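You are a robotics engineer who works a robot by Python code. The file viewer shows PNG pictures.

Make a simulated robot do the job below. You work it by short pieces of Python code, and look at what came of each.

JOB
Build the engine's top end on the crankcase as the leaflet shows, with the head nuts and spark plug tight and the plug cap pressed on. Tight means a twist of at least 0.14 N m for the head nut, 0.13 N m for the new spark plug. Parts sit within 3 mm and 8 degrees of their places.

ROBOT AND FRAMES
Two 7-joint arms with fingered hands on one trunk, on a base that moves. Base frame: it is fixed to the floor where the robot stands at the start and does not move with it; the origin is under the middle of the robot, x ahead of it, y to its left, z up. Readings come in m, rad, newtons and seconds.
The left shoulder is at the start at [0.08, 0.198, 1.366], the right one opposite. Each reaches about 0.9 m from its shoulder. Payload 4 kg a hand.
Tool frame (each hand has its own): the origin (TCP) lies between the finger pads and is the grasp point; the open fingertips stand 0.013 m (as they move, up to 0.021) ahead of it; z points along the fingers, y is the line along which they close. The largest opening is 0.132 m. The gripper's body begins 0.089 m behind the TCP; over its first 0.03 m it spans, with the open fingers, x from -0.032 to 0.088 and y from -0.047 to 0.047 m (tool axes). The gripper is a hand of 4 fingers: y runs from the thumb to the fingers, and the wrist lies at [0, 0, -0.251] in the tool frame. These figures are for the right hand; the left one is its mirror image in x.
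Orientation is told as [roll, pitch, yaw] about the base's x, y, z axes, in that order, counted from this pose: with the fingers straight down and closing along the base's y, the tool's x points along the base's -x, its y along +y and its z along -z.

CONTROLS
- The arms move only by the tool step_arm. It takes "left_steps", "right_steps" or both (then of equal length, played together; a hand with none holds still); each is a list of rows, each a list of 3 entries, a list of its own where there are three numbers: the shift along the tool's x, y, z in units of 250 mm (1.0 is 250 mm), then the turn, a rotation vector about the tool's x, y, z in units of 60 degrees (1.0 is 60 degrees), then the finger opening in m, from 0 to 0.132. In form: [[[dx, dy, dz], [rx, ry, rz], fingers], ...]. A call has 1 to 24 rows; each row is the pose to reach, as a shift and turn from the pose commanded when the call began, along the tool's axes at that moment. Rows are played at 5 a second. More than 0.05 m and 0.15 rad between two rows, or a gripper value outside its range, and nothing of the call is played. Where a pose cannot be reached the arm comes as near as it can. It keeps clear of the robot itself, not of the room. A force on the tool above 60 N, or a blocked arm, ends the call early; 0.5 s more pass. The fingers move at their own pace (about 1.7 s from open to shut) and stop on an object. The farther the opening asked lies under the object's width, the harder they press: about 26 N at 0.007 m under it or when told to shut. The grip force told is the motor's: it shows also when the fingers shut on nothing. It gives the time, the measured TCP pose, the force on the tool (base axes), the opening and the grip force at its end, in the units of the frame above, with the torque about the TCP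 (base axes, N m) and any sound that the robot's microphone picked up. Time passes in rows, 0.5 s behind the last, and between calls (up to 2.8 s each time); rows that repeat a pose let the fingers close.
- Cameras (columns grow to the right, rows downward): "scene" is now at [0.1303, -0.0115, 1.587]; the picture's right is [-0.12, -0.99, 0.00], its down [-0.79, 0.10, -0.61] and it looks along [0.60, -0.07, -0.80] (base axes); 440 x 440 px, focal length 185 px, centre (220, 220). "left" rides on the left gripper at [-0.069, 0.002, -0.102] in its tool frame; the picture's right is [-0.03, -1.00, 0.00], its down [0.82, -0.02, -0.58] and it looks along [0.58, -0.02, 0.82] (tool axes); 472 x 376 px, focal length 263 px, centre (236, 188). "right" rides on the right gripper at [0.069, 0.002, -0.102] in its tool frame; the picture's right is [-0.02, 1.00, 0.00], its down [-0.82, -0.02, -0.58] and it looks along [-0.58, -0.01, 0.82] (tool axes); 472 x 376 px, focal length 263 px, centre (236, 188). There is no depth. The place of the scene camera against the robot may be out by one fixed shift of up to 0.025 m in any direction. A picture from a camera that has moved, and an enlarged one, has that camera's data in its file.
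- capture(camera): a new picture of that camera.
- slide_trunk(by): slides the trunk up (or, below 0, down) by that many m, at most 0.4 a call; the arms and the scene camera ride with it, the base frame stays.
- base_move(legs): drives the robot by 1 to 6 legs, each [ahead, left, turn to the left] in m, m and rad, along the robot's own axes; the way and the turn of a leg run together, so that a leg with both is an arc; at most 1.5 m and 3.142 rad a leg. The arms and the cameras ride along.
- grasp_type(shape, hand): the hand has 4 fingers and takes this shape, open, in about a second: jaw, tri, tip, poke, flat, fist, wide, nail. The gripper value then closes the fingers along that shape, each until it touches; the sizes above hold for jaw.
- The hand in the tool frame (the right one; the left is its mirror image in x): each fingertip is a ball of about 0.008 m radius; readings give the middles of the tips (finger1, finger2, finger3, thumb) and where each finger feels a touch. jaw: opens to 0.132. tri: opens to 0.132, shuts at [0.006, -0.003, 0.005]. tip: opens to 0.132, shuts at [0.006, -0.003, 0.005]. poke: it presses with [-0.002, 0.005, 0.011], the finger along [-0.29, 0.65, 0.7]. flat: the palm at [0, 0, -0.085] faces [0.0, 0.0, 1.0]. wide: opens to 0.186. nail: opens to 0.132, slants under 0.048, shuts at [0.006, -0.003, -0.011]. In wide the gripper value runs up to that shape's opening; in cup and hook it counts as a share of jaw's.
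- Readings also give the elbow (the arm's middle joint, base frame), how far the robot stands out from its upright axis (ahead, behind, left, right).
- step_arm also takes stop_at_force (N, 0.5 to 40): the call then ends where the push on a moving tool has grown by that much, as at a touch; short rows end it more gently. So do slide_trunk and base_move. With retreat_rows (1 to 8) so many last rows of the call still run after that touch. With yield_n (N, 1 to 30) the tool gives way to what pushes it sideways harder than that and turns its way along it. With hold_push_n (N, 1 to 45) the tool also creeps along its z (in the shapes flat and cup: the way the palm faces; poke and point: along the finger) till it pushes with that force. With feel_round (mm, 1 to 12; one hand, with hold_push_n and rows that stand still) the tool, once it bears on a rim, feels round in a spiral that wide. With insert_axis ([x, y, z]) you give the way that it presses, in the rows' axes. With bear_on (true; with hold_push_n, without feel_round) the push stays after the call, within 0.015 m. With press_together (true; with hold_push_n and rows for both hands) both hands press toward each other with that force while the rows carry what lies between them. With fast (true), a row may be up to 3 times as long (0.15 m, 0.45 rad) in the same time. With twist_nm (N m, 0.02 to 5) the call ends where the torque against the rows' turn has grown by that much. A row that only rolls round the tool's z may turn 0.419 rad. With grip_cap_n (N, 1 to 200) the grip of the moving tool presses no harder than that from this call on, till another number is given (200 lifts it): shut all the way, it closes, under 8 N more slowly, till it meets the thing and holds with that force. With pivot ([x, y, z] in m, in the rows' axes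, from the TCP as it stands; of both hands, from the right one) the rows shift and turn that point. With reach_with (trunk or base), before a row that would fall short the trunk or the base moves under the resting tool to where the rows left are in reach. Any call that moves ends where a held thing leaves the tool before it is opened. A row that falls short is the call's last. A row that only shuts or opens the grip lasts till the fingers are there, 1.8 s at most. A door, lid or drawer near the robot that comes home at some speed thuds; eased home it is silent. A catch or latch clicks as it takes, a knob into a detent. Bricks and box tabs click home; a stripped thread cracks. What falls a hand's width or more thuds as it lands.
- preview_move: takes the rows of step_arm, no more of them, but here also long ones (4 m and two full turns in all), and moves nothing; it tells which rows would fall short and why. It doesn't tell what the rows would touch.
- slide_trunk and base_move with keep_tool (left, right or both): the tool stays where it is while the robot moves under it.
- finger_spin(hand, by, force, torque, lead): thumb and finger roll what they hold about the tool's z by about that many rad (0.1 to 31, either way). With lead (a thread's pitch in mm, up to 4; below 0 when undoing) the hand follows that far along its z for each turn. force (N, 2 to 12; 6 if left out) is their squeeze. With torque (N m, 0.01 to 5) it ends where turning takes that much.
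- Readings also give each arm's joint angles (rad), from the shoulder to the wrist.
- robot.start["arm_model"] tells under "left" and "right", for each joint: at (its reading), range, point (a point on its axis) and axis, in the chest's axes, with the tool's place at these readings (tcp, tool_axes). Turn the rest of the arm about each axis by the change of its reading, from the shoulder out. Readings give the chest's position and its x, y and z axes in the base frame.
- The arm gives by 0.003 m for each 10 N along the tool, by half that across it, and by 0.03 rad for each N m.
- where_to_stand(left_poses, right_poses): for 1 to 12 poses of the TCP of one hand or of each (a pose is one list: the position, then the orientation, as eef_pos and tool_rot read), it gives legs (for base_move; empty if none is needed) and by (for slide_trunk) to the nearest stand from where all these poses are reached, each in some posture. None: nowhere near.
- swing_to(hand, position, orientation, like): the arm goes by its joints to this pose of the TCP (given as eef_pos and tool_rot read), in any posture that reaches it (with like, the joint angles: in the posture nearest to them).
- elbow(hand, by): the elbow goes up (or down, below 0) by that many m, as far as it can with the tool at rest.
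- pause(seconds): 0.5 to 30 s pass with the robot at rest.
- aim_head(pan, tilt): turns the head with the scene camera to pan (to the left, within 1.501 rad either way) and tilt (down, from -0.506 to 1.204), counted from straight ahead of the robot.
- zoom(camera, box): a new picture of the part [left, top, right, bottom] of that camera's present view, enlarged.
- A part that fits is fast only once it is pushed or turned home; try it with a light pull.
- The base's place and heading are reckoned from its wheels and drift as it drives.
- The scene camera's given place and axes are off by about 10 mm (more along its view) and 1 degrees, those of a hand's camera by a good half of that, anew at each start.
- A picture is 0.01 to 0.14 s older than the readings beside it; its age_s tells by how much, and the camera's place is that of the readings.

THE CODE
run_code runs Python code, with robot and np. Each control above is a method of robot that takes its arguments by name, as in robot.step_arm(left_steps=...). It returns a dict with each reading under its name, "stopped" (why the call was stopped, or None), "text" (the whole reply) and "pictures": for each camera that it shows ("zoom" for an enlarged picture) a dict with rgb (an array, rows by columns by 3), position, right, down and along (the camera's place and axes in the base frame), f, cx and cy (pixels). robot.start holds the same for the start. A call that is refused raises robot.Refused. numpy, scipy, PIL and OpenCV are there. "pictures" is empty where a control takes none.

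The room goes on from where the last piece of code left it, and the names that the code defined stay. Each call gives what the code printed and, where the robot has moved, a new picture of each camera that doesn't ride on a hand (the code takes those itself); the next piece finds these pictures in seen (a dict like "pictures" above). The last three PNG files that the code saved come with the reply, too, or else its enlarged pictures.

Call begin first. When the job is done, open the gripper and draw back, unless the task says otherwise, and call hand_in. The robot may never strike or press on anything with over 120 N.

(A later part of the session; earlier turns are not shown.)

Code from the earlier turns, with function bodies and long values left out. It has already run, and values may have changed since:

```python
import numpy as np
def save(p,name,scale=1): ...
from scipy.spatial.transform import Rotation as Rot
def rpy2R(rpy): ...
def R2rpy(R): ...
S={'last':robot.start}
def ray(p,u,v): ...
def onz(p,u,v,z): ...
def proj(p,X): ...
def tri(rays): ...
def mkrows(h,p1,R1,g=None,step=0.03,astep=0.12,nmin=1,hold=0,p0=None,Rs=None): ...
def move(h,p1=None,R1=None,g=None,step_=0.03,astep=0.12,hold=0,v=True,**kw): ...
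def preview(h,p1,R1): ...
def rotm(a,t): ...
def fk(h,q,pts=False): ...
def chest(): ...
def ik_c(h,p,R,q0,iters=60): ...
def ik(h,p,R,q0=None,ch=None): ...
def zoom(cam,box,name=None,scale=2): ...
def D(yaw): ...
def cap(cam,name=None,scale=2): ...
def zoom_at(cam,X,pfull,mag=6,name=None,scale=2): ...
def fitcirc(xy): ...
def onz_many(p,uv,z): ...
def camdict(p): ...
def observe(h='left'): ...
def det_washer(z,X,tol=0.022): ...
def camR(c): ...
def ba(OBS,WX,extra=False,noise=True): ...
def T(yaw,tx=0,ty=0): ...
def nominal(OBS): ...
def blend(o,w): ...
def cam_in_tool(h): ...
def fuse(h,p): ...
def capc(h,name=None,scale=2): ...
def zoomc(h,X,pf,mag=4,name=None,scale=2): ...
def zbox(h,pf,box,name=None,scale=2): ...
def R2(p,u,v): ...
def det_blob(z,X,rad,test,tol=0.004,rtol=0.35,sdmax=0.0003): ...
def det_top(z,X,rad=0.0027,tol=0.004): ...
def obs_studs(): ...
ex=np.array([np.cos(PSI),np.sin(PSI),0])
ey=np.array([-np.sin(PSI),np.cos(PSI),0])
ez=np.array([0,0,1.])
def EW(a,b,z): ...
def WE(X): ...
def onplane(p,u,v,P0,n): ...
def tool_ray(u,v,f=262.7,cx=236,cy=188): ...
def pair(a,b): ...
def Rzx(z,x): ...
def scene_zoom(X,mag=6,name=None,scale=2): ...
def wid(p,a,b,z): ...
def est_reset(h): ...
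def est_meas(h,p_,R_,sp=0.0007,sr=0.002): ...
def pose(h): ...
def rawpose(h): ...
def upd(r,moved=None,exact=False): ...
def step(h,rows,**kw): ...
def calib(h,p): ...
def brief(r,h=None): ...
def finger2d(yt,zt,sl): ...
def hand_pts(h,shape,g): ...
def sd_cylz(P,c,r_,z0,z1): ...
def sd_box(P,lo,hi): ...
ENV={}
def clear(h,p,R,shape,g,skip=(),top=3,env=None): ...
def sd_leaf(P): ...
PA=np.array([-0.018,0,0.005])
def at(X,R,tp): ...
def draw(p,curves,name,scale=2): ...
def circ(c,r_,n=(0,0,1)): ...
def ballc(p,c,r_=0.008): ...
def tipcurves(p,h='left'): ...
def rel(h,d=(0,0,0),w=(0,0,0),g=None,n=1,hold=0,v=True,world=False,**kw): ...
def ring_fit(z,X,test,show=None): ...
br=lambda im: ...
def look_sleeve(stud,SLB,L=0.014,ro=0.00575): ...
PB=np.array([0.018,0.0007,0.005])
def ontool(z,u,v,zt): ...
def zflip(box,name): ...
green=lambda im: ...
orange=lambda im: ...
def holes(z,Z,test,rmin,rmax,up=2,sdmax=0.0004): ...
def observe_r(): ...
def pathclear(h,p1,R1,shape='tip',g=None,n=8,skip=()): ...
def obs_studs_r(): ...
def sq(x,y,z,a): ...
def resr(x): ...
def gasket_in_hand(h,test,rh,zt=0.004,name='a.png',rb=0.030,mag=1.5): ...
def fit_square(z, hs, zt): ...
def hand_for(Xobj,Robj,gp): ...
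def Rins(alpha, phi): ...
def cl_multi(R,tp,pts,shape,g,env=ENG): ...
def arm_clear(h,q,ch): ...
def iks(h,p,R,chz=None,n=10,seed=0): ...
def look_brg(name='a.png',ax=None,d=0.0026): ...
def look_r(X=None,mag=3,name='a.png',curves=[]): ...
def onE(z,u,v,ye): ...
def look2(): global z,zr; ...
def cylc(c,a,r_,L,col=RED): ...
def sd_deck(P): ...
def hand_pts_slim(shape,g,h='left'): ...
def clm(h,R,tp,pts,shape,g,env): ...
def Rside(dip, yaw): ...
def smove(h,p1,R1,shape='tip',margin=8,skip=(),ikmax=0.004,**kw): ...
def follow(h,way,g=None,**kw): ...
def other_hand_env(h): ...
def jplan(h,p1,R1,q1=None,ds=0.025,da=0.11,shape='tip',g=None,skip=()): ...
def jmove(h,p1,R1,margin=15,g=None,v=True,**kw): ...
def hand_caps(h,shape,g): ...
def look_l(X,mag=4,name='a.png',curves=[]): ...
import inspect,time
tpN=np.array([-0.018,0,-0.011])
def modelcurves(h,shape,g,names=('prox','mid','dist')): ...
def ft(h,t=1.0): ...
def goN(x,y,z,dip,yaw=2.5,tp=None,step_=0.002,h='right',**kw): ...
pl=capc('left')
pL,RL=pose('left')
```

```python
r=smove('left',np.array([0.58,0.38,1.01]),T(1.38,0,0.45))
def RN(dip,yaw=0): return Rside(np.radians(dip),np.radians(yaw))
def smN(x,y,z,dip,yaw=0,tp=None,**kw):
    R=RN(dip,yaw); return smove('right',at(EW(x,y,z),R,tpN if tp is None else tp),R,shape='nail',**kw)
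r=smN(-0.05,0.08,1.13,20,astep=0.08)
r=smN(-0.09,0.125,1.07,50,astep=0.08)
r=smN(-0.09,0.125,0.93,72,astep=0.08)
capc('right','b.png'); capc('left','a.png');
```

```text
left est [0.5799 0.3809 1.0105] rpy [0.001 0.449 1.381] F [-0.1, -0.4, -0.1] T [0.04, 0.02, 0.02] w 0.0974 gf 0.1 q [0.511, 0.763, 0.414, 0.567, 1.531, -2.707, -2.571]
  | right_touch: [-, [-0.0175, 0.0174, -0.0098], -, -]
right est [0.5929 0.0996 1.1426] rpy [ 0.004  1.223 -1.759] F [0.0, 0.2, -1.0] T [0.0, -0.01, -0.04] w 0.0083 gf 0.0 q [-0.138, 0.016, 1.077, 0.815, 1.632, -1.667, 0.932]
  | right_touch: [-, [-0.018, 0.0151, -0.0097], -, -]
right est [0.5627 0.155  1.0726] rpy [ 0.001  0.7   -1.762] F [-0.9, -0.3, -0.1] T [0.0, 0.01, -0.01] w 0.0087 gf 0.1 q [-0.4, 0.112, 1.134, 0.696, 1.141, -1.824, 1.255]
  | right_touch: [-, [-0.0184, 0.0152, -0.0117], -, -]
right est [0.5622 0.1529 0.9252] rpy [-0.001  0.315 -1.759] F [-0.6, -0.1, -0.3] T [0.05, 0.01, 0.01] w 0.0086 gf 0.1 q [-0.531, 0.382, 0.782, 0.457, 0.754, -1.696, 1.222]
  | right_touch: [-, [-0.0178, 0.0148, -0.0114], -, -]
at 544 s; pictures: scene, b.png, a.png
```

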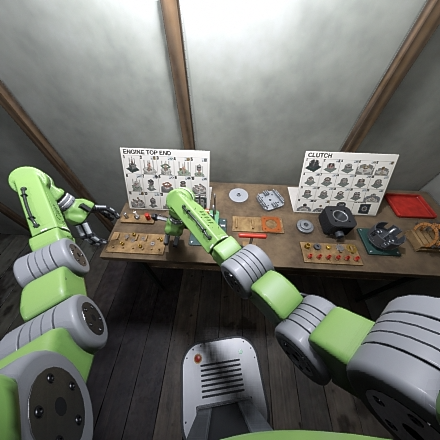

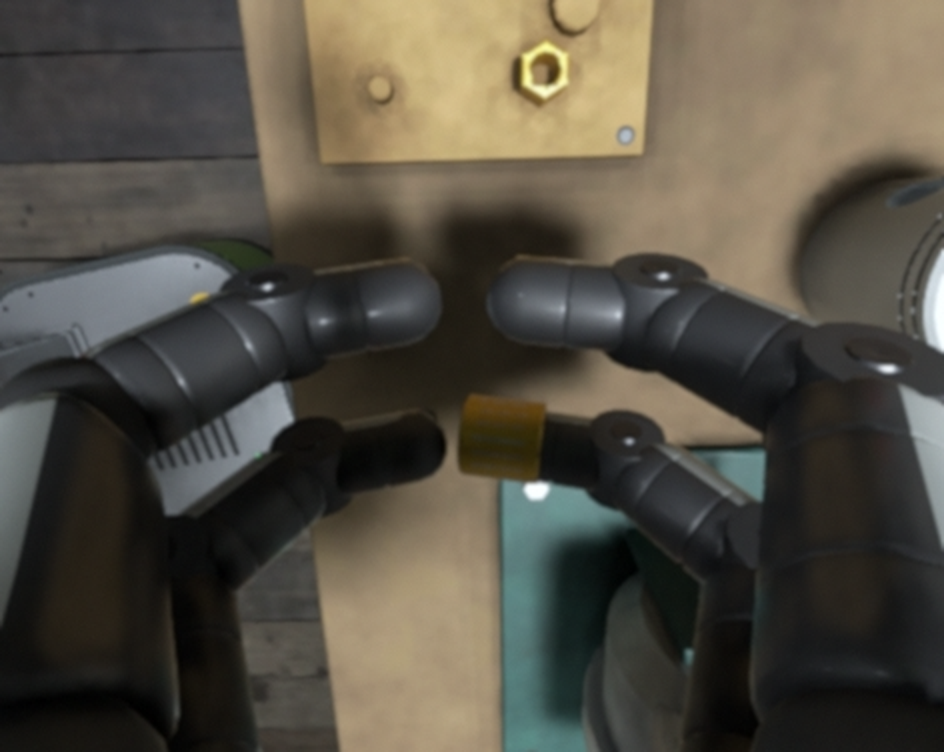

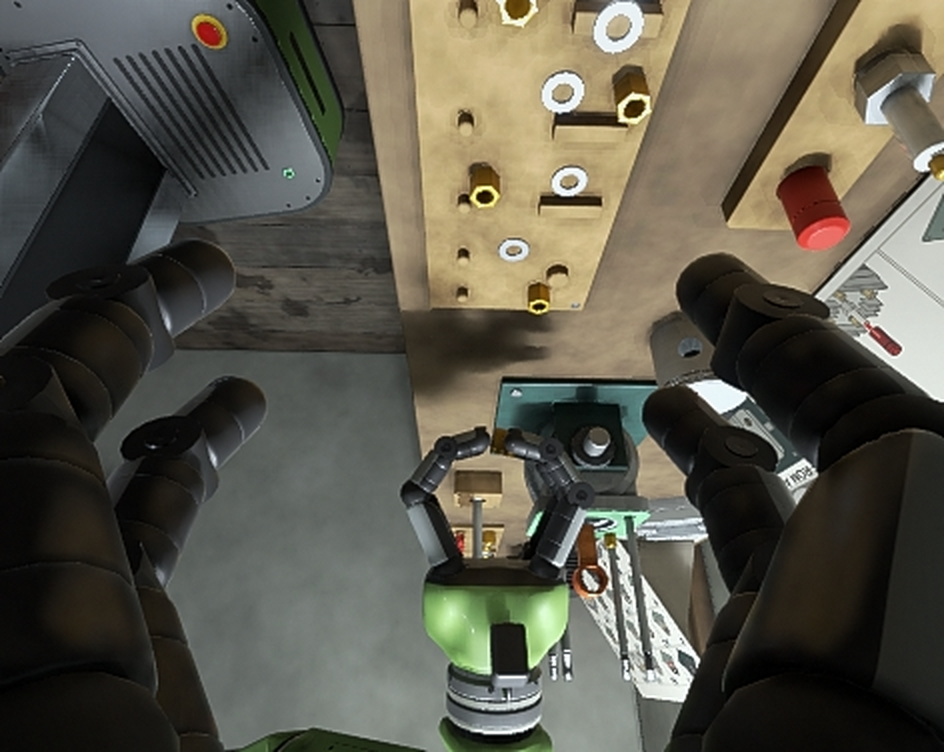

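```python
r=smN(-0.09,0.125,0.885,72,step_=0.01)
r=goN(-0.09,0.125,0.868,72,0,step_=0.004)
p,R=pose('right'); look_l(p+R@tpN,6,'a.png')
r=goN(-0.09,0.125,0.858,72,0,step_=0.001,stop_at_force=2.5)
ft('right')
p,R=pose('right'); print(WE(p+R@tpN)); look_l(p+R@tpN,6,'b.png'); capc('right','c.png');
```

```text
right est [0.5631 0.1542 0.8798] rpy [-0.     0.314 -1.76 ] F [-0.2, -0.1, 0.0] T [0.01, 0.03, 0.0] w 0.0088 gf 0.0 q [-0.532, 0.449, 0.63, 0.426, 0.698, -1.546, 1.131]
  | right_touch: [-, [-0.0176, 0.0156, -0.0114], -, -]
right est [0.5628 0.1545 0.863 ] rpy [-0.     0.314 -1.76 ] F [-0.2, -0.9, -0.3] T [-0.03, -0.02, 0.01] w 0.0083 gf 0.0 q [-0.534, 0.478, 0.571, 0.41, 0.679, -1.489, 1.1]
  | right_touch: [-, [-0.0173, 0.0137, -0.011], -, -]
right est [0.5637 0.1556 0.8561] rpy [-0.001  0.31  -1.765] F [0.8, -1.1, 1.5] T [-0.06, -0.01, 0.03] w 0.0083 gf 0.1 q [-0.534, 0.503, 0.534, 0.398, 0.667, -1.459, 1.087]
STOPPED: stopped in row 11 (right hand): the force on the tool changed by as much as was asked; the commanded pose now lies on the row's line, as far along as the tool got
  | right_touch: [-, [-0.0191, 0.0139, -0.0087], -, -]
  | stopped in row 11 (right hand): the force on the tool changed by as much as was asked; the commanded pose now lies on the row's line, as far along as the tool got
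F [-0.68  0.14  1.46] tau [-0.01, 0.02, 0.02] pos [-0.0895  0.147   0.8563] rot [-0.001, 0.31, -1.767] w 0.0083 gf 0.0
  tips [[0.0185, 0.0119, -0.0107], [-0.0182, 0.0119, -0.011], [-0.0179, -0.0129, -0.0108], [0.0181, -0.0126, -0.0102]] [('right_touch', [None, [-0.0196, 0.0142, -0.0079], None, None])]
[-0.0895  0.1265  0.8612]
at 551 s; pictures: scene, a.png, b.png, c.png
```

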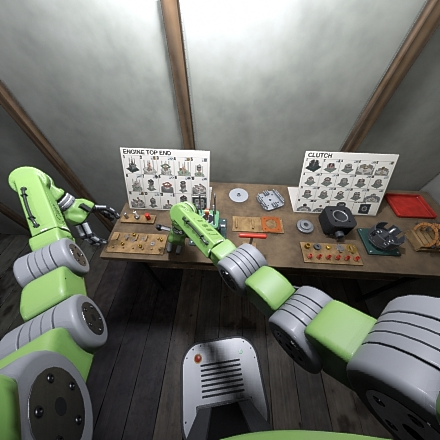

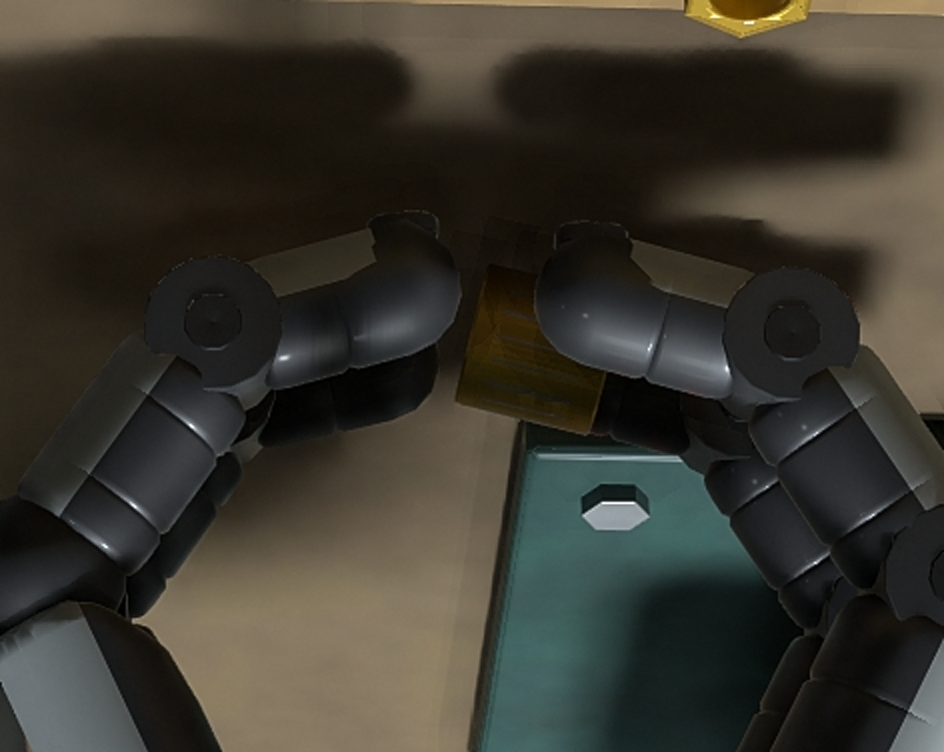

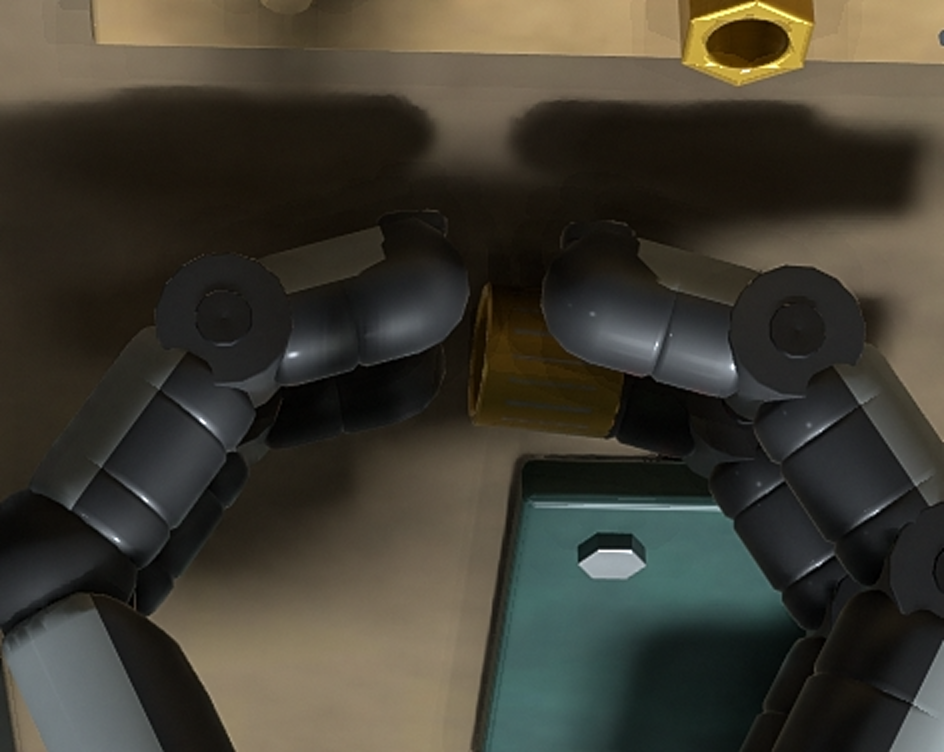

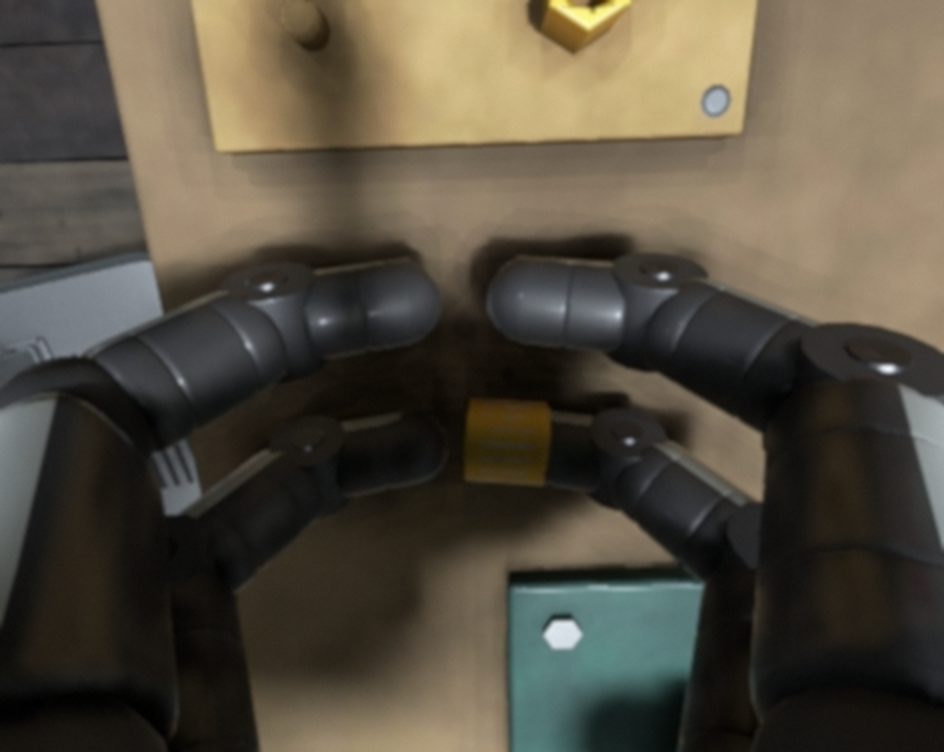

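```python
r=rel('right',g=0.02,n=3,hold=1)
p,R=pose('right'); look_l(p+R@tpN,6,'a.png')
r=rel('right',g=0.04,n=4,hold=1)
ft('right')
look_l(p+R@tpN,6,'b.png'); capc('right','c.png');
```

```text
right est [0.5639 0.155  0.8561] rpy [-0.001  0.31  -1.766] F [0.8, -1.1, 3.7] T [-0.02, 0.02, 0.02] w 0.0204 gf 0.0 q [-0.534, 0.503, 0.536, 0.398, 0.667, -1.461, 1.089]
  | left_mean force: [0.09, 0.0, -0.01]
  | right_mean force: [-0.6, -0.19, 1.94]
  | right_touch: [-, [-0.0183, 0.0193, -0.008], -, -]
right est [0.5642 0.155  0.8563] rpy [ 0.     0.31  -1.765] F [1.3, -1.1, 4.0] T [-0.08, -0.09, -0.01] w 0.0408 gf 0.0 q [-0.534, 0.501, 0.538, 0.4, 0.665, -1.461, 1.089]
  | left_mean force: [0.04, 0.09, -0.01]
  | right_mean force: [-0.41, 0.03, 2.72]
  | right_touch: [-, [-0.0202, 0.0303, -0.0069], -, -]
F [ 1.63 -1.08  3.92] tau [-0.09, -0.06, 0.01] pos [-0.0873  0.1469  0.8568] rot [0.004, 0.311, -1.762] w 0.0404 gf 0.0
  tips [[0.018, 0.0279, -0.0115], [-0.0179, 0.0286, -0.0097], [-0.0177, -0.0282, -0.0102], [0.0178, -0.0276, -0.011]] [('right_touch', [None, [-0.0209, 0.0288, -0.006], None, None])]
at 555 s; pictures: scene, a.png, b.png, c.png
```

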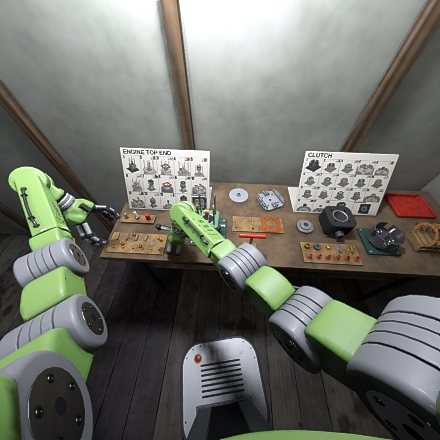

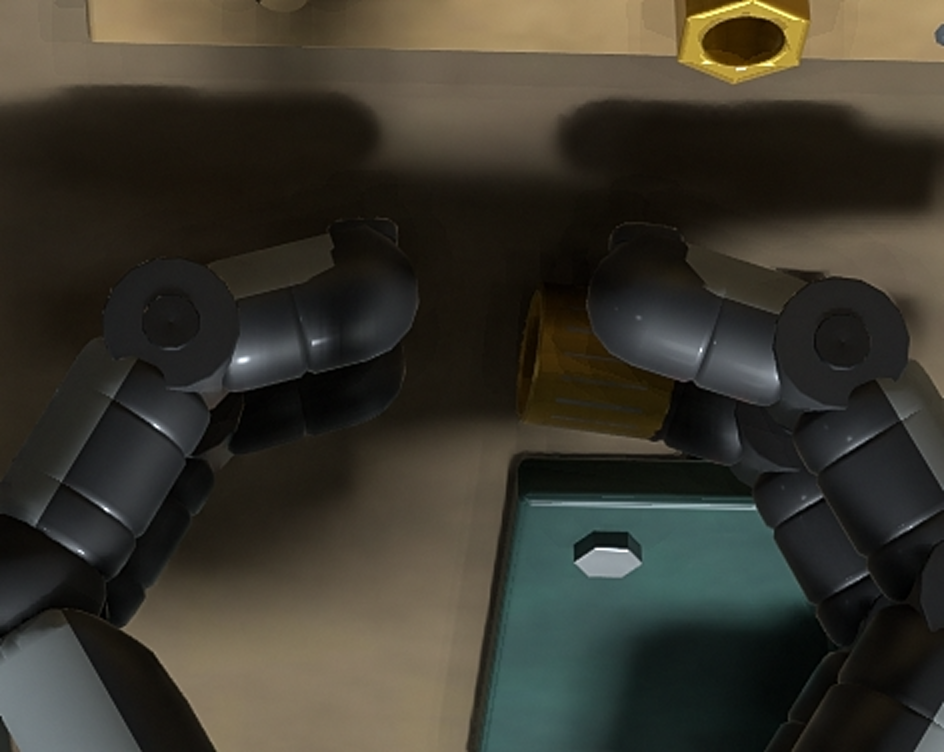

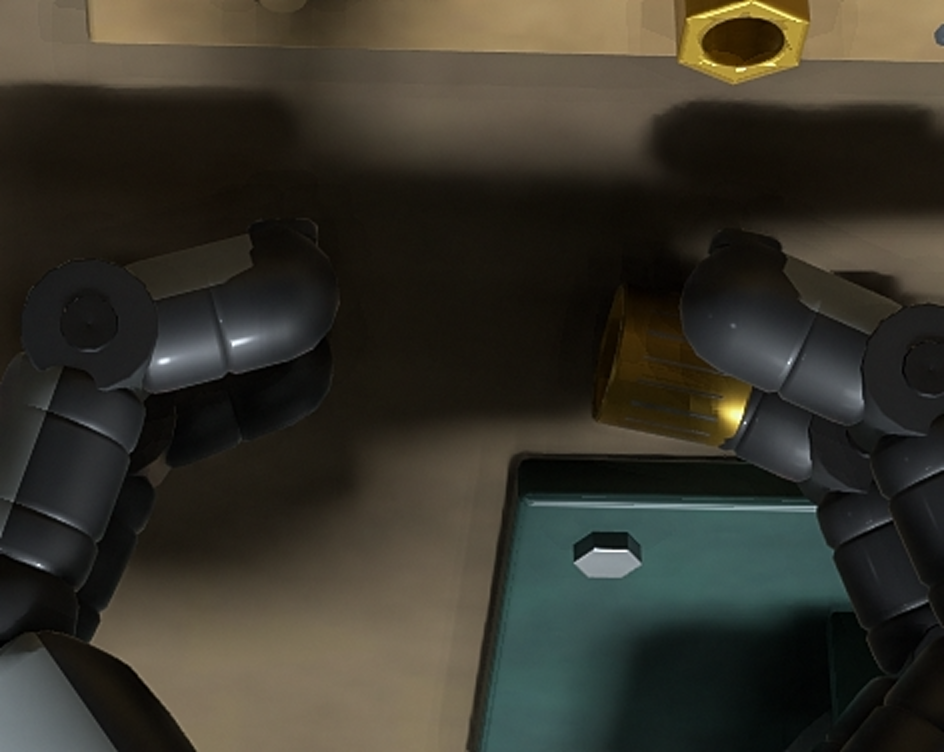

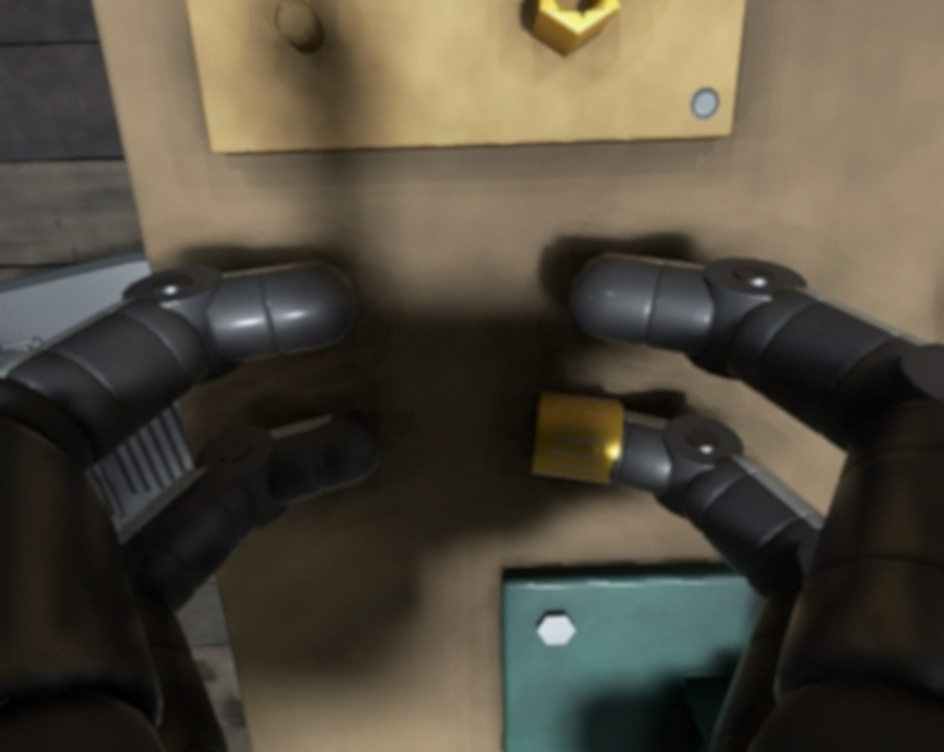

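```python
r=rel('right',d=(0,0,0.012),world=True,n=3,hold=0)
r=rel('right',d=(0,0,0.01),g=0.06,world=True,n=3,hold=1)
r=rel('right',d=(-0.03,0.006,0.025),g=0.09,world=True,n=4,hold=1)
r=rel('right',d=(-0.02,0.004,0.0),g=0.13,world=True,n=4,hold=2)
ft('right')
p,R=pose('right'); look_l(p+R@np.array([-0.018,0.07,0]),4,'a.png'); capc('right','c.png');
```

```text
right est [0.5645 0.1552 0.8681] rpy [ 0.001  0.311 -1.763] F [0.1, -0.2, -1.0] T [0.0, -0.02, 0.0] w 0.0398 gf 0.1 q [-0.534, 0.476, 0.583, 0.408, 0.679, -1.497, 1.11]
  | right_touch: [-, [-0.0192, 0.0287, -0.0075], -, -]
right est [0.5646 0.1553 0.8778] rpy [ 0.001  0.311 -1.763] F [0.5, 0.1, 0.0] T [-0.01, -0.01, 0.02] w 0.0609 gf 0.2 q [-0.532, 0.459, 0.62, 0.414, 0.691, -1.531, 1.129]
  | right_touch: [-, [-0.0199, 0.0416, -0.0016], -, -]
right est [0.5344 0.161  0.9026] rpy [ 0.     0.311 -1.763] F [-0.7, -0.1, 0.8] T [-0.01, -0.02, 0.0] w 0.0906 gf 0.1 q [-0.572, 0.276, 0.831, 0.494, 0.726, -1.653, 1.243]
right est [0.5141 0.1649 0.9024] rpy [-0.     0.311 -1.763] F [-0.5, 0.2, 0.0] T [-0.02, -0.03, 0.02] w 0.1307 gf 0.1 q [-0.6, 0.188, 0.897, 0.534, 0.726, -1.672, 1.285]
  | left_mean force: [-0.2, 0.11, -0.45]
  | right_mean force: [-0.32, -0.07, 0.27]
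  | right_touch: [-, [-0.0177, 0.0737, 0.0021], -, -]
F [-0.09  0.   -0.33] tau [0.01, 0.04, 0.03] pos [-0.1408  0.1466  0.9018] rot [-0.002, 0.311, -1.762] w 0.1306 gf 0.1
  tips [[0.0173, 0.0735, 0.005], [-0.0173, 0.0729, 0.0049], [-0.018, -0.0728, 0.0056], [0.0188, -0.0731, 0.0049]] [('right_touch', [None, [-0.0177, 0.0743, 0.0024], None, None])]
at 562 s; pictures: scene, a.png, c.png
```

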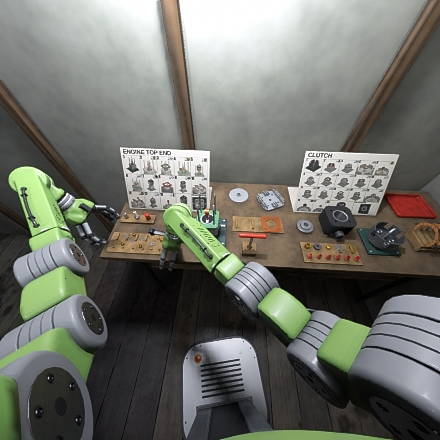

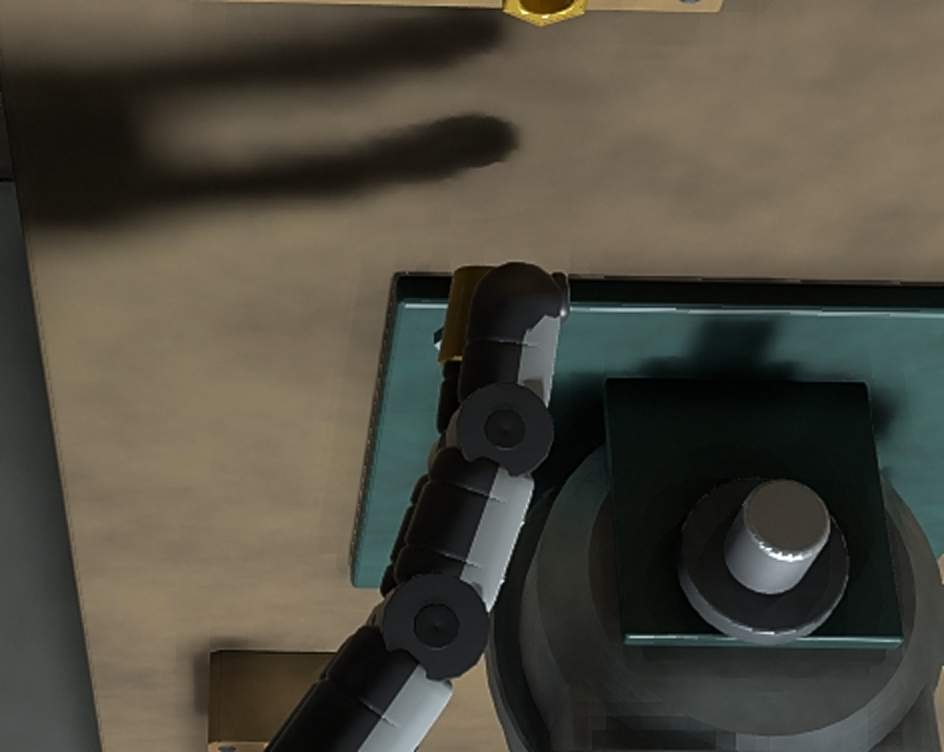

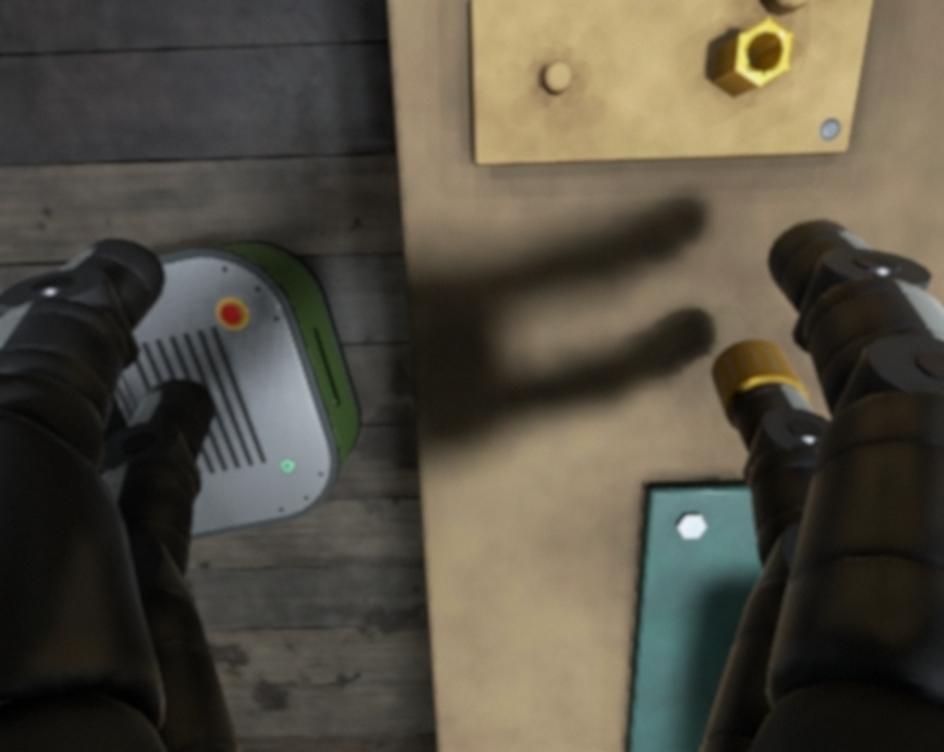

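```python
for g in [0.13,0.11,0.1,0.09,0.06]:
    c=[c for c in hand_caps('right','nail',g) if c[3]=='dist'][0]; d=np.array(c[1])-np.array(c[0]); print(g,np.round(np.array(c[1])*1000,1),np.degrees(np.arctan2(-d[1],d[2])).round(1))
print(S['last']['chest position'])
def RL_h(dip=0,yaw=0,roll=0):
    # left hand horizontal from the left, camera on top (left tool x points down)
    d,y=np.radians(dip),np.radians(yaw)
    zz=np.cos(d)*(-np.cos(y)*ey+np.sin(y)*ex)-np.sin(d)*ez
    R=Rzx(zz,-ez)
    return R@Rot.from_rotvec([0,0,np.radians(roll)]).as_matrix() if roll else R
try: Rot
except NameError:
    from scipy.spatial.transform import Rotation as Rot
print(ex,ey,ez); print(RL_h().round(2), PA, PB)
Xh=EW(-0.10,0.11,1.03)
Rr=RN(0,-20); tp2=np.array([-0.018,0.058,0.005])
pr_=at(Xh,Rr,tp2)
for chz in [1.35,1.30,1.27]:
    print(chz,'R',iks('right',pr_,Rr,chz,n=6))
    print(chz,'L',iks('left',at(Xh,RL_h(),PA),RL_h(),chz,n=6))
print(clear('right',pr_,Rr,'nail',0.1), clear('left',at(Xh,RL_h(),PA),RL_h(),'tip',0.03))
```

```text
0.13 [18. 73.  5.] 13.8
0.11 [18. 63.  5.] 22.9
0.1 [18. 58.  5.] 27.5
0.09 [18. 53.  5.] 32.1
0.06 [18. 38.  5.] 41.3
[0.0037, 0.0017, 1.3748]
[ 0.982  -0.1889  0.    ] [0.1889 0.982  0.    ] [0. 0. 1.]
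[[ 0.    0.98 -0.19]
 [ 0.   -0.19 -0.98]
 [-1.    0.    0.  ]] [-0.018  0.     0.005] [0.018  0.0007 0.005 ]
1.35 R [(array([-0.42, -0.51,  0.81,  1.36,  1.62, -0.71,  0.35]), (102, 'wrench', 3)), (array([-0.42,  0.02, -0.22,  2.01, -2.09,  0.75, -2.93]), (102, 'wrench', 3)), (array([-0.42, -0.14,  0.1 ,  1.84, -2.08,  0.75, -2.95]), (102, 'wrench', 3))]
1.35 L [(array([ 0.33,  1.19, -0.26,  0.03,  2.35, -2.64,  0.42]), (86, 'n3', 3))]
1.3 R [(array([-0.42, -0.58,  0.96,  1.4 ,  1.47, -0.74,  0.56]), (102, 'wrench', 3)), (array([-0.42, -0.2 ,  0.27,  1.88, -2.27,  0.82, -2.75]), (102, 'wrench', 3)), (array([-0.42, -0.16,  0.2 ,  1.92, -2.28,  0.82, -2.74]), (102, 'wrench', 3))]
1.3 L []
1.27 R [(array([-0.42, -0.61,  1.05,  1.42,  1.39, -0.77,  0.68]), (102, 'wrench', 3)), (array([-0.42, -0.26,  0.42,  1.86, -2.35,  0.86, -2.67]), (102, 'wrench', 3)), (array([-0.42, -0.16,  0.25,  1.96, -2.38,  0.88, -2.64]), (102, 'wrench', 3))]
1.27 L []
[(70.8, 'studFL', 'mid'), (86.4, 'deck', 'mid'), (89.9, 'slFL', 'mid')] [(70.2, 'deck', 'dist'), (79.4, 'studFL', 'dist'), (81.2, 'slFL', 'dist')]
at 562 s; pictures: none, as the robot has not moved
```

```python
def fingdir(g):
    c=[c for c in hand_caps('right','nail',g) if c[3]=='dist' and c[1][0]<0 and c[1][1]>0][0]; d=np.array(c[1])-np.array(c[0]); return np.array(c[1]),d/np.linalg.norm(d)
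for g,yaw,dip,Xh in [(0.09,-5,0,EW(-0.10,0.12,1.04)),(0.09,0,0,EW(-0.09,0.12,1.05)),(0.10,0,0,EW(-0.09,0.13,1.05)),(0.10,-5,0,EW(-0.08,0.13,1.04))]:
    tp2,d=fingdir(g); Rr=RN(dip,yaw); pr_=at(Xh,Rr,tp2)
    a=Rr@d; Rl=Rzx(-a,-ez); pl_=at(Xh,Rl,PA)
    print(g,yaw,dip,np.round(a,2))
    for chz in [1.37,1.32]:
        print('  ',chz,'R',iks('right',pr_,Rr,chz,n=4)[:2])
        print('  ',chz,'L',iks('left',pl_,Rl,chz,n=4)[:2], 'back',iks('left',pl_+0.08*a,Rl,chz,n=4)[:1])
    print('  ',clear('right',pr_,Rr,'nail',g), clear('left',pl_,Rl,'tip',0.03))
print(S['last']['left_joint angles'],S['last']['right_joint angles'])
```

```text
0.09 -5 0 [-0.28  0.96  0.  ]
   1.37 R [(array([-0.27, -0.38,  0.9 ,  1.07,  1.89, -1.2 ,  0.36]), (52, 'wrench', 3))]
   1.37 L [] back []
   1.32 R [(array([-0.27, -0.44,  1.04,  1.13,  1.82, -1.21,  0.5 ]), (52, 'wrench', 3))]
   1.32 L [] back []
   [(54.9, 'wrench', 'wrist2'), (57.2, 'studFL', 'prox'), (82.2, 'studFR', 'body')] [(92.4, 'deck', 'dist'), (98.7, 'studFL', 'dist'), (101.1, 'peg0', 'box')]
0.09 0 0 [-0.36  0.93  0.  ]
   1.37 R [(array([-0.22, -0.3 ,  0.93,  0.97,  1.95, -1.37,  0.42]), (41, 'wrench', 3))]
   1.37 L [] back []
   1.32 R [(array([-0.22, -0.35,  1.06,  1.02,  1.9 , -1.38,  0.55]), (41, 'wrench', 3))]
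   1.32 L [] back []
   [(44.2, 'wrench', 'wrist2'), (44.3, 'studFL', 'prox'), (61.0, 'studFR', 'body')] [(95.4, 'deck', 'dist'), (96.7, 'studFL', 'dist'), (104.3, 'slFL', 'dist')]
0.1 0 0 [-0.29  0.96  0.  ]
   1.37 R [(array([-0.25, -0.3 ,  0.92,  0.98,  1.93, -1.34,  0.41]), (44, 'wrench', 3))]
   1.37 L [] back []
   1.32 R [(array([-0.25, -0.35,  1.05,  1.03,  1.88, -1.34,  0.55]), (43, 'wrench', 3))]
   1.32 L [] back []
   [(46.5, 'wrench', 'wrist2'), (53.0, 'studFL', 'prox'), (68.6, 'studFR', 'body')] [(103.0, 'deck', 'dist'), (104.2, 'studFL', 'dist'), (108.5, 'peg1', 'box')]
0.1 -5 0 [-0.2   0.98  0.  ]
   1.37 R [(array([-0.28, -0.3 ,  0.87,  1.02,  1.89, -1.19,  0.35]), (42, 'wrench', 3))]
   1.37 L [] back []
   1.32 R [(array([-0.28, -0.36,  1.  ,  1.08,  1.81, -1.2 ,  0.5 ]), (42, 'wrench', 3))]
   1.32 L [] back []
   [(45.0, 'wrench', 'wrist2'), (49.0, 'studFL', 'prox'), (70.8, 'studFR', 'body')] [(94.0, 'n2', 'box'), (94.4, 'deck', 'dist'), (95.4, 'peg1', 'box')]
[0.511, 0.763, 0.412, 0.569, 1.529, -2.705, -2.573] [-0.602, 0.188, 0.899, 0.534, 0.726, -1.672, 1.286]
at 562 s; pictures: none, as the robot has not moved
```

```python
for h in ['left','right']:
    m=robot.start['arm_model'][h]
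    js=m['joints'] if isinstance(m,dict) and 'joints' in m else m
    try: print(h,[np.round(j['range'],2).tolist() for j in js])
    except Exception as e: print(m)
Xh=EW(-0.09,0.12,1.04)
for dip in [0,20,40]:
    for yaw in [-15,0,15,30]:
        Rl=RL_h(dip,yaw); 
        print(dip,yaw,iks('left',at(Xh,Rl,PA),Rl,1.35,n=6)[:2])
```

```text
{'at': [0.29897, -0.41452, 1.43047, 0.95243, 1.04912, -2.58326, 2.32024], 'range': [[-1.8675, 1.8675], [-1.15192, 2.16421], [-0.45379, 1.65806], [0.03491, 2.56563], [-2.86234, 2.86234], [-2.86234, 2.86234], [-3.00197, 3.00197]], 'point': [[0.0779, 0.1969, 0.1004], [0.0781, 0.197, 0.0003], [0.0137, 0.1771, -0.1535], [0.1683, 0.2248, -0.2111], [0.2676, 0.2554, -0.2063], [0.4503, 0.3117, -0.1257], [0.4505, 0.3118, -0.1957]], 'axis': [[-0.0014, -0.0004, 1.0], [0.2945, -0.9557, 0.0], [0.2945, -0.9557, 0.0], [0.2945, -0.9557, 0.0], [-0.8805, -0.2713, -0.3886], [-0.5922, -0.634, 0.4974], [-0.0026, -0.002, 1.0]], 'slides': [False, False, False, False, False, False, False], 'tcp': [0.451, 0.3122, -0.3771], 'tool_axes': [[-1.0, 0.0014, -0.0026], [0.0014, 1.0, 0.002], [0.0026, 0.002, -1.0]]}
{'at': [-0.37193, -0.78069, 1.56155, 1.19346, 1.05976, -2.59635, -0.1391], 'range': [[-1.8675, 1.8675], [-1.15192, 2.16421], [-0.45379, 1.65806], [0.03491, 2.56563], [-2.86234, 2.86234], [-2.86234, 2.86234], [-3.00197, 3.00197]], 'point': [[0.0779, -0.1982, 0.1002], [0.0781, -0.1981, 0.0002], [-0.0319, -0.241, -0.1193], [0.1022, -0.1887, -0.213], [0.1991, -0.1509, -0.2077], [0.3767, -0.0816, -0.1259], [0.377, -0.0816, -0.1959]], 'axis': [[0.0014, 0.0004, -1.0], [0.3634, -0.9316, 0.0001], [0.3634, -0.9316, 0.0001], [0.3634, -0.9316, 0.0001], [0.8563, 0.334, 0.394], [0.8594, -0.1194, -0.4971], [0.0036, 0.0, -1.0]], 'slides': [False, False, False, False, False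, False, False], 'tcp': [0.3776, -0.0816, -0.3773], 'tool_axes': [[-1.0, -0.0007, -0.0036], [-0.0007, 1.0, 0.0], [0.0036, 0.0, -1.0]]}
0 -15 []
0 0 [(array([ 0.34,  1.16, -0.31,  0.23,  2.49, -2.74,  0.63]), (95, 'block', 3))]
0 15 []
0 30 []
20 -15 []
20 0 []
20 15 []
20 30 []
40 -15 [(array([ 0.21,  0.67,  0.8 ,  0.07,  1.95, -2.77,  0.72]), (193, 'leaflet', 3)), (array([ 0.21,  0.68,  0.8 ,  0.05,  1.93, -2.75,  0.7 ]), (193, 'leaflet', 3))]
40 0 [(array([ 0.26,  0.35,  1.16,  0.1 ,  1.82, -2.5 ,  0.71]), (237, 'block', 3))]
40 15 []
40 30 []
at 562 s; pictures: none, as the robot has not moved
```

```python
def chz_(z):
    c=chest(); 
    return c
print(chest())
def iks2(h,p,R,chz=None,n=24,seed=1):
    rng=np.random.default_rng(seed); ch=chest()
    if chz is not None:
        ch=(np.array([ch[0][0],ch[0][1],chz]),ch[1])
    out=[]
    qs=[np.array(S['last'][h+'_joint angles'])]
    for i in range(n):
        qs.append(np.array([0.2*(1 if h=='left' else -1),rng.uniform(-0.3,1.0),rng.uniform(0,1.2),rng.uniform(0.2,1.3),rng.choice([1,1,-1])*rng.uniform(0.5,2.4),-rng.uniform(0.8,2.6),rng.uniform(-2.8,2.8)]))
    for q0 in qs:
        q,e=ik(h,p,R,q0,ch)
        if e<0.001 and not any(np.abs(q[4:]-o[4:]).max()<0.5 for o in out): out.append(q)
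    return [np.round(q,2) for q in out]
t=time.time()
for dip in [0,20]:
    for yaw in [0,15,30]:
        Rl=RL_h(dip,yaw); 
        print(dip,yaw,iks2('left',at(Xh,Rl,PA),Rl,1.35,n=10))
print(time.time()-t)
```

```text
(array([0.0037, 0.0017, 1.3748]), array([[ 1.    ,  0.    ,  0.0029],
       [ 0.    ,  1.    ,  0.0017],
       [-0.0029, -0.0017,  1.    ]]))
0 0 [array([ 0.34,  1.16, -0.31,  0.23,  2.49, -2.74,  0.63])]
0 15 [array([ 0.39,  0.3 ,  0.88,  0.05,  2.36, -2.38,  0.54])]
0 30 [array([ 0.42, -0.13,  1.13,  0.37,  2.23, -2.03,  0.46])]
20 0 [array([ 0.32,  0.54,  0.81,  0.05,  2.15, -2.59,  0.68])]
20 15 [array([ 0.37,  0.12,  1.2 ,  0.16,  2.01, -2.28,  0.63])]
20 30 [array([ 0.39, -0.26,  1.38,  0.46,  1.88, -1.99,  0.64])]
0.8558728694915771
at 562 s; pictures: none, as the robot has not moved
```

```python
iks=lambda h,p,R,chz=None,n=10,seed=1: [(q,arm_clear(h,q,(np.array([chest()[0][0],chest()[0][1],chz or chest()[0][2]]),chest()[1]))) for q in iks2(h,p,R,chz,n,seed)]
Xh=EW(-0.10,0.12,1.04); gT=0.09
tp2,d2=fingdir(gT); Rr=RN(0,-5); a_=Rr@d2; Rl=Rzx(-a_,-ez)
r=rel('right',d=(0,0,0.03),g=gT,world=True,n=4,hold=0)
for (X,dip,yaw) in [(EW(-0.10,0.125,1.0),45,-3),(Xh,15,-5),(Xh,0,-5)]:
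    R=RN(dip,yaw); p=at(X,R,tp2); q,e=ik('right',p,R); print(arm_clear('right',q,chest()))
    r=smove('right',p,R,shape='nail',margin=20,astep=0.08)
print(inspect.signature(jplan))
pl_=at(Xh+0.09*a_,Rl,PA)
print(iks('left',pl_,Rl))
pL,RL=pose('left'); print(pL, WE(pL))
```

```text
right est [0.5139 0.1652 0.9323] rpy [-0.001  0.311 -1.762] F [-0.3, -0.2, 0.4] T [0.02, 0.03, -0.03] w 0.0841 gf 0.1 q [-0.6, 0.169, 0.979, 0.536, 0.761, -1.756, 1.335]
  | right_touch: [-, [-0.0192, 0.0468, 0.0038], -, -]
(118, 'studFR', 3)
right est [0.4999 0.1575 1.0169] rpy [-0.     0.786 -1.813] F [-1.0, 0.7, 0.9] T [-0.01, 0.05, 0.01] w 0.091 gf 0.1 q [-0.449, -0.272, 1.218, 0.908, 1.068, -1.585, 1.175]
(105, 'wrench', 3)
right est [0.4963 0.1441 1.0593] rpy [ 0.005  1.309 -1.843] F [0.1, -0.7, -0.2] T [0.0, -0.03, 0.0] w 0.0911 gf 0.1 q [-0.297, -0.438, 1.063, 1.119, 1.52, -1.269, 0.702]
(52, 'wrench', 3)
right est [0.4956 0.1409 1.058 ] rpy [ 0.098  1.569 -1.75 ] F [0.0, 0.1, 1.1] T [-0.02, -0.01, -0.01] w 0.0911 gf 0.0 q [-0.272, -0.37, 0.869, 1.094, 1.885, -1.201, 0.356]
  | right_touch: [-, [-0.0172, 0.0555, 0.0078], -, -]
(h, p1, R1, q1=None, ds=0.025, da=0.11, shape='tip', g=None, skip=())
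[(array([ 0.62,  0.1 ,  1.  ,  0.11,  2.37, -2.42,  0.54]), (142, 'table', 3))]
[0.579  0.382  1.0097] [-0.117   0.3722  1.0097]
at 569 s; pictures: scene
```

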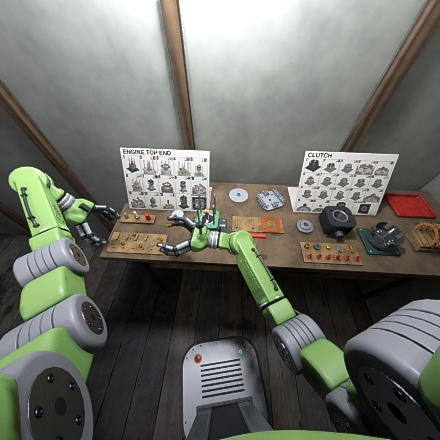

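```python
q1=iks('left',pl_,Rl)[0][0]
out=jplan('left',pl_,Rl,q1,g=0.05)
print(type(out), len(out))
for o in out: print(o if not isinstance(o,list) else len(o))
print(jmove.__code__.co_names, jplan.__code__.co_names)
```

```text
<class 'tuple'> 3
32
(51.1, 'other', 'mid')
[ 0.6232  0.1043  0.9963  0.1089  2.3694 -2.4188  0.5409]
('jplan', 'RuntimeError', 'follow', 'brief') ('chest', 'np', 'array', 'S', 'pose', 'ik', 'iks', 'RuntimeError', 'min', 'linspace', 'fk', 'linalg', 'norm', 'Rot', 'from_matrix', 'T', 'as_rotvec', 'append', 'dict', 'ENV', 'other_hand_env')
at 569 s; pictures: none, as the robot has not moved
```

```python
r=jmove('left',pl_,Rl,g=0.05,q1=q1)
capc('left','a.png')
look_l(Xh,4,'b.png')
capc('right','c.png');
```

```text
left est [0.5214 0.2215 1.0215] rpy [-0.159 -1.569 -1.132] F [-0.3, -1.0, -0.8] T [0.0, 0.0, -0.04] w 0.0503 gf 0.1 q [0.621, 0.051, 0.997, 0.25, 2.412, -2.445, 0.649]
  | right_touch: [-, [-0.0169, 0.0542, 0.006], -, -]
at 577 s; pictures: scene, a.png, b.png, c.png
```

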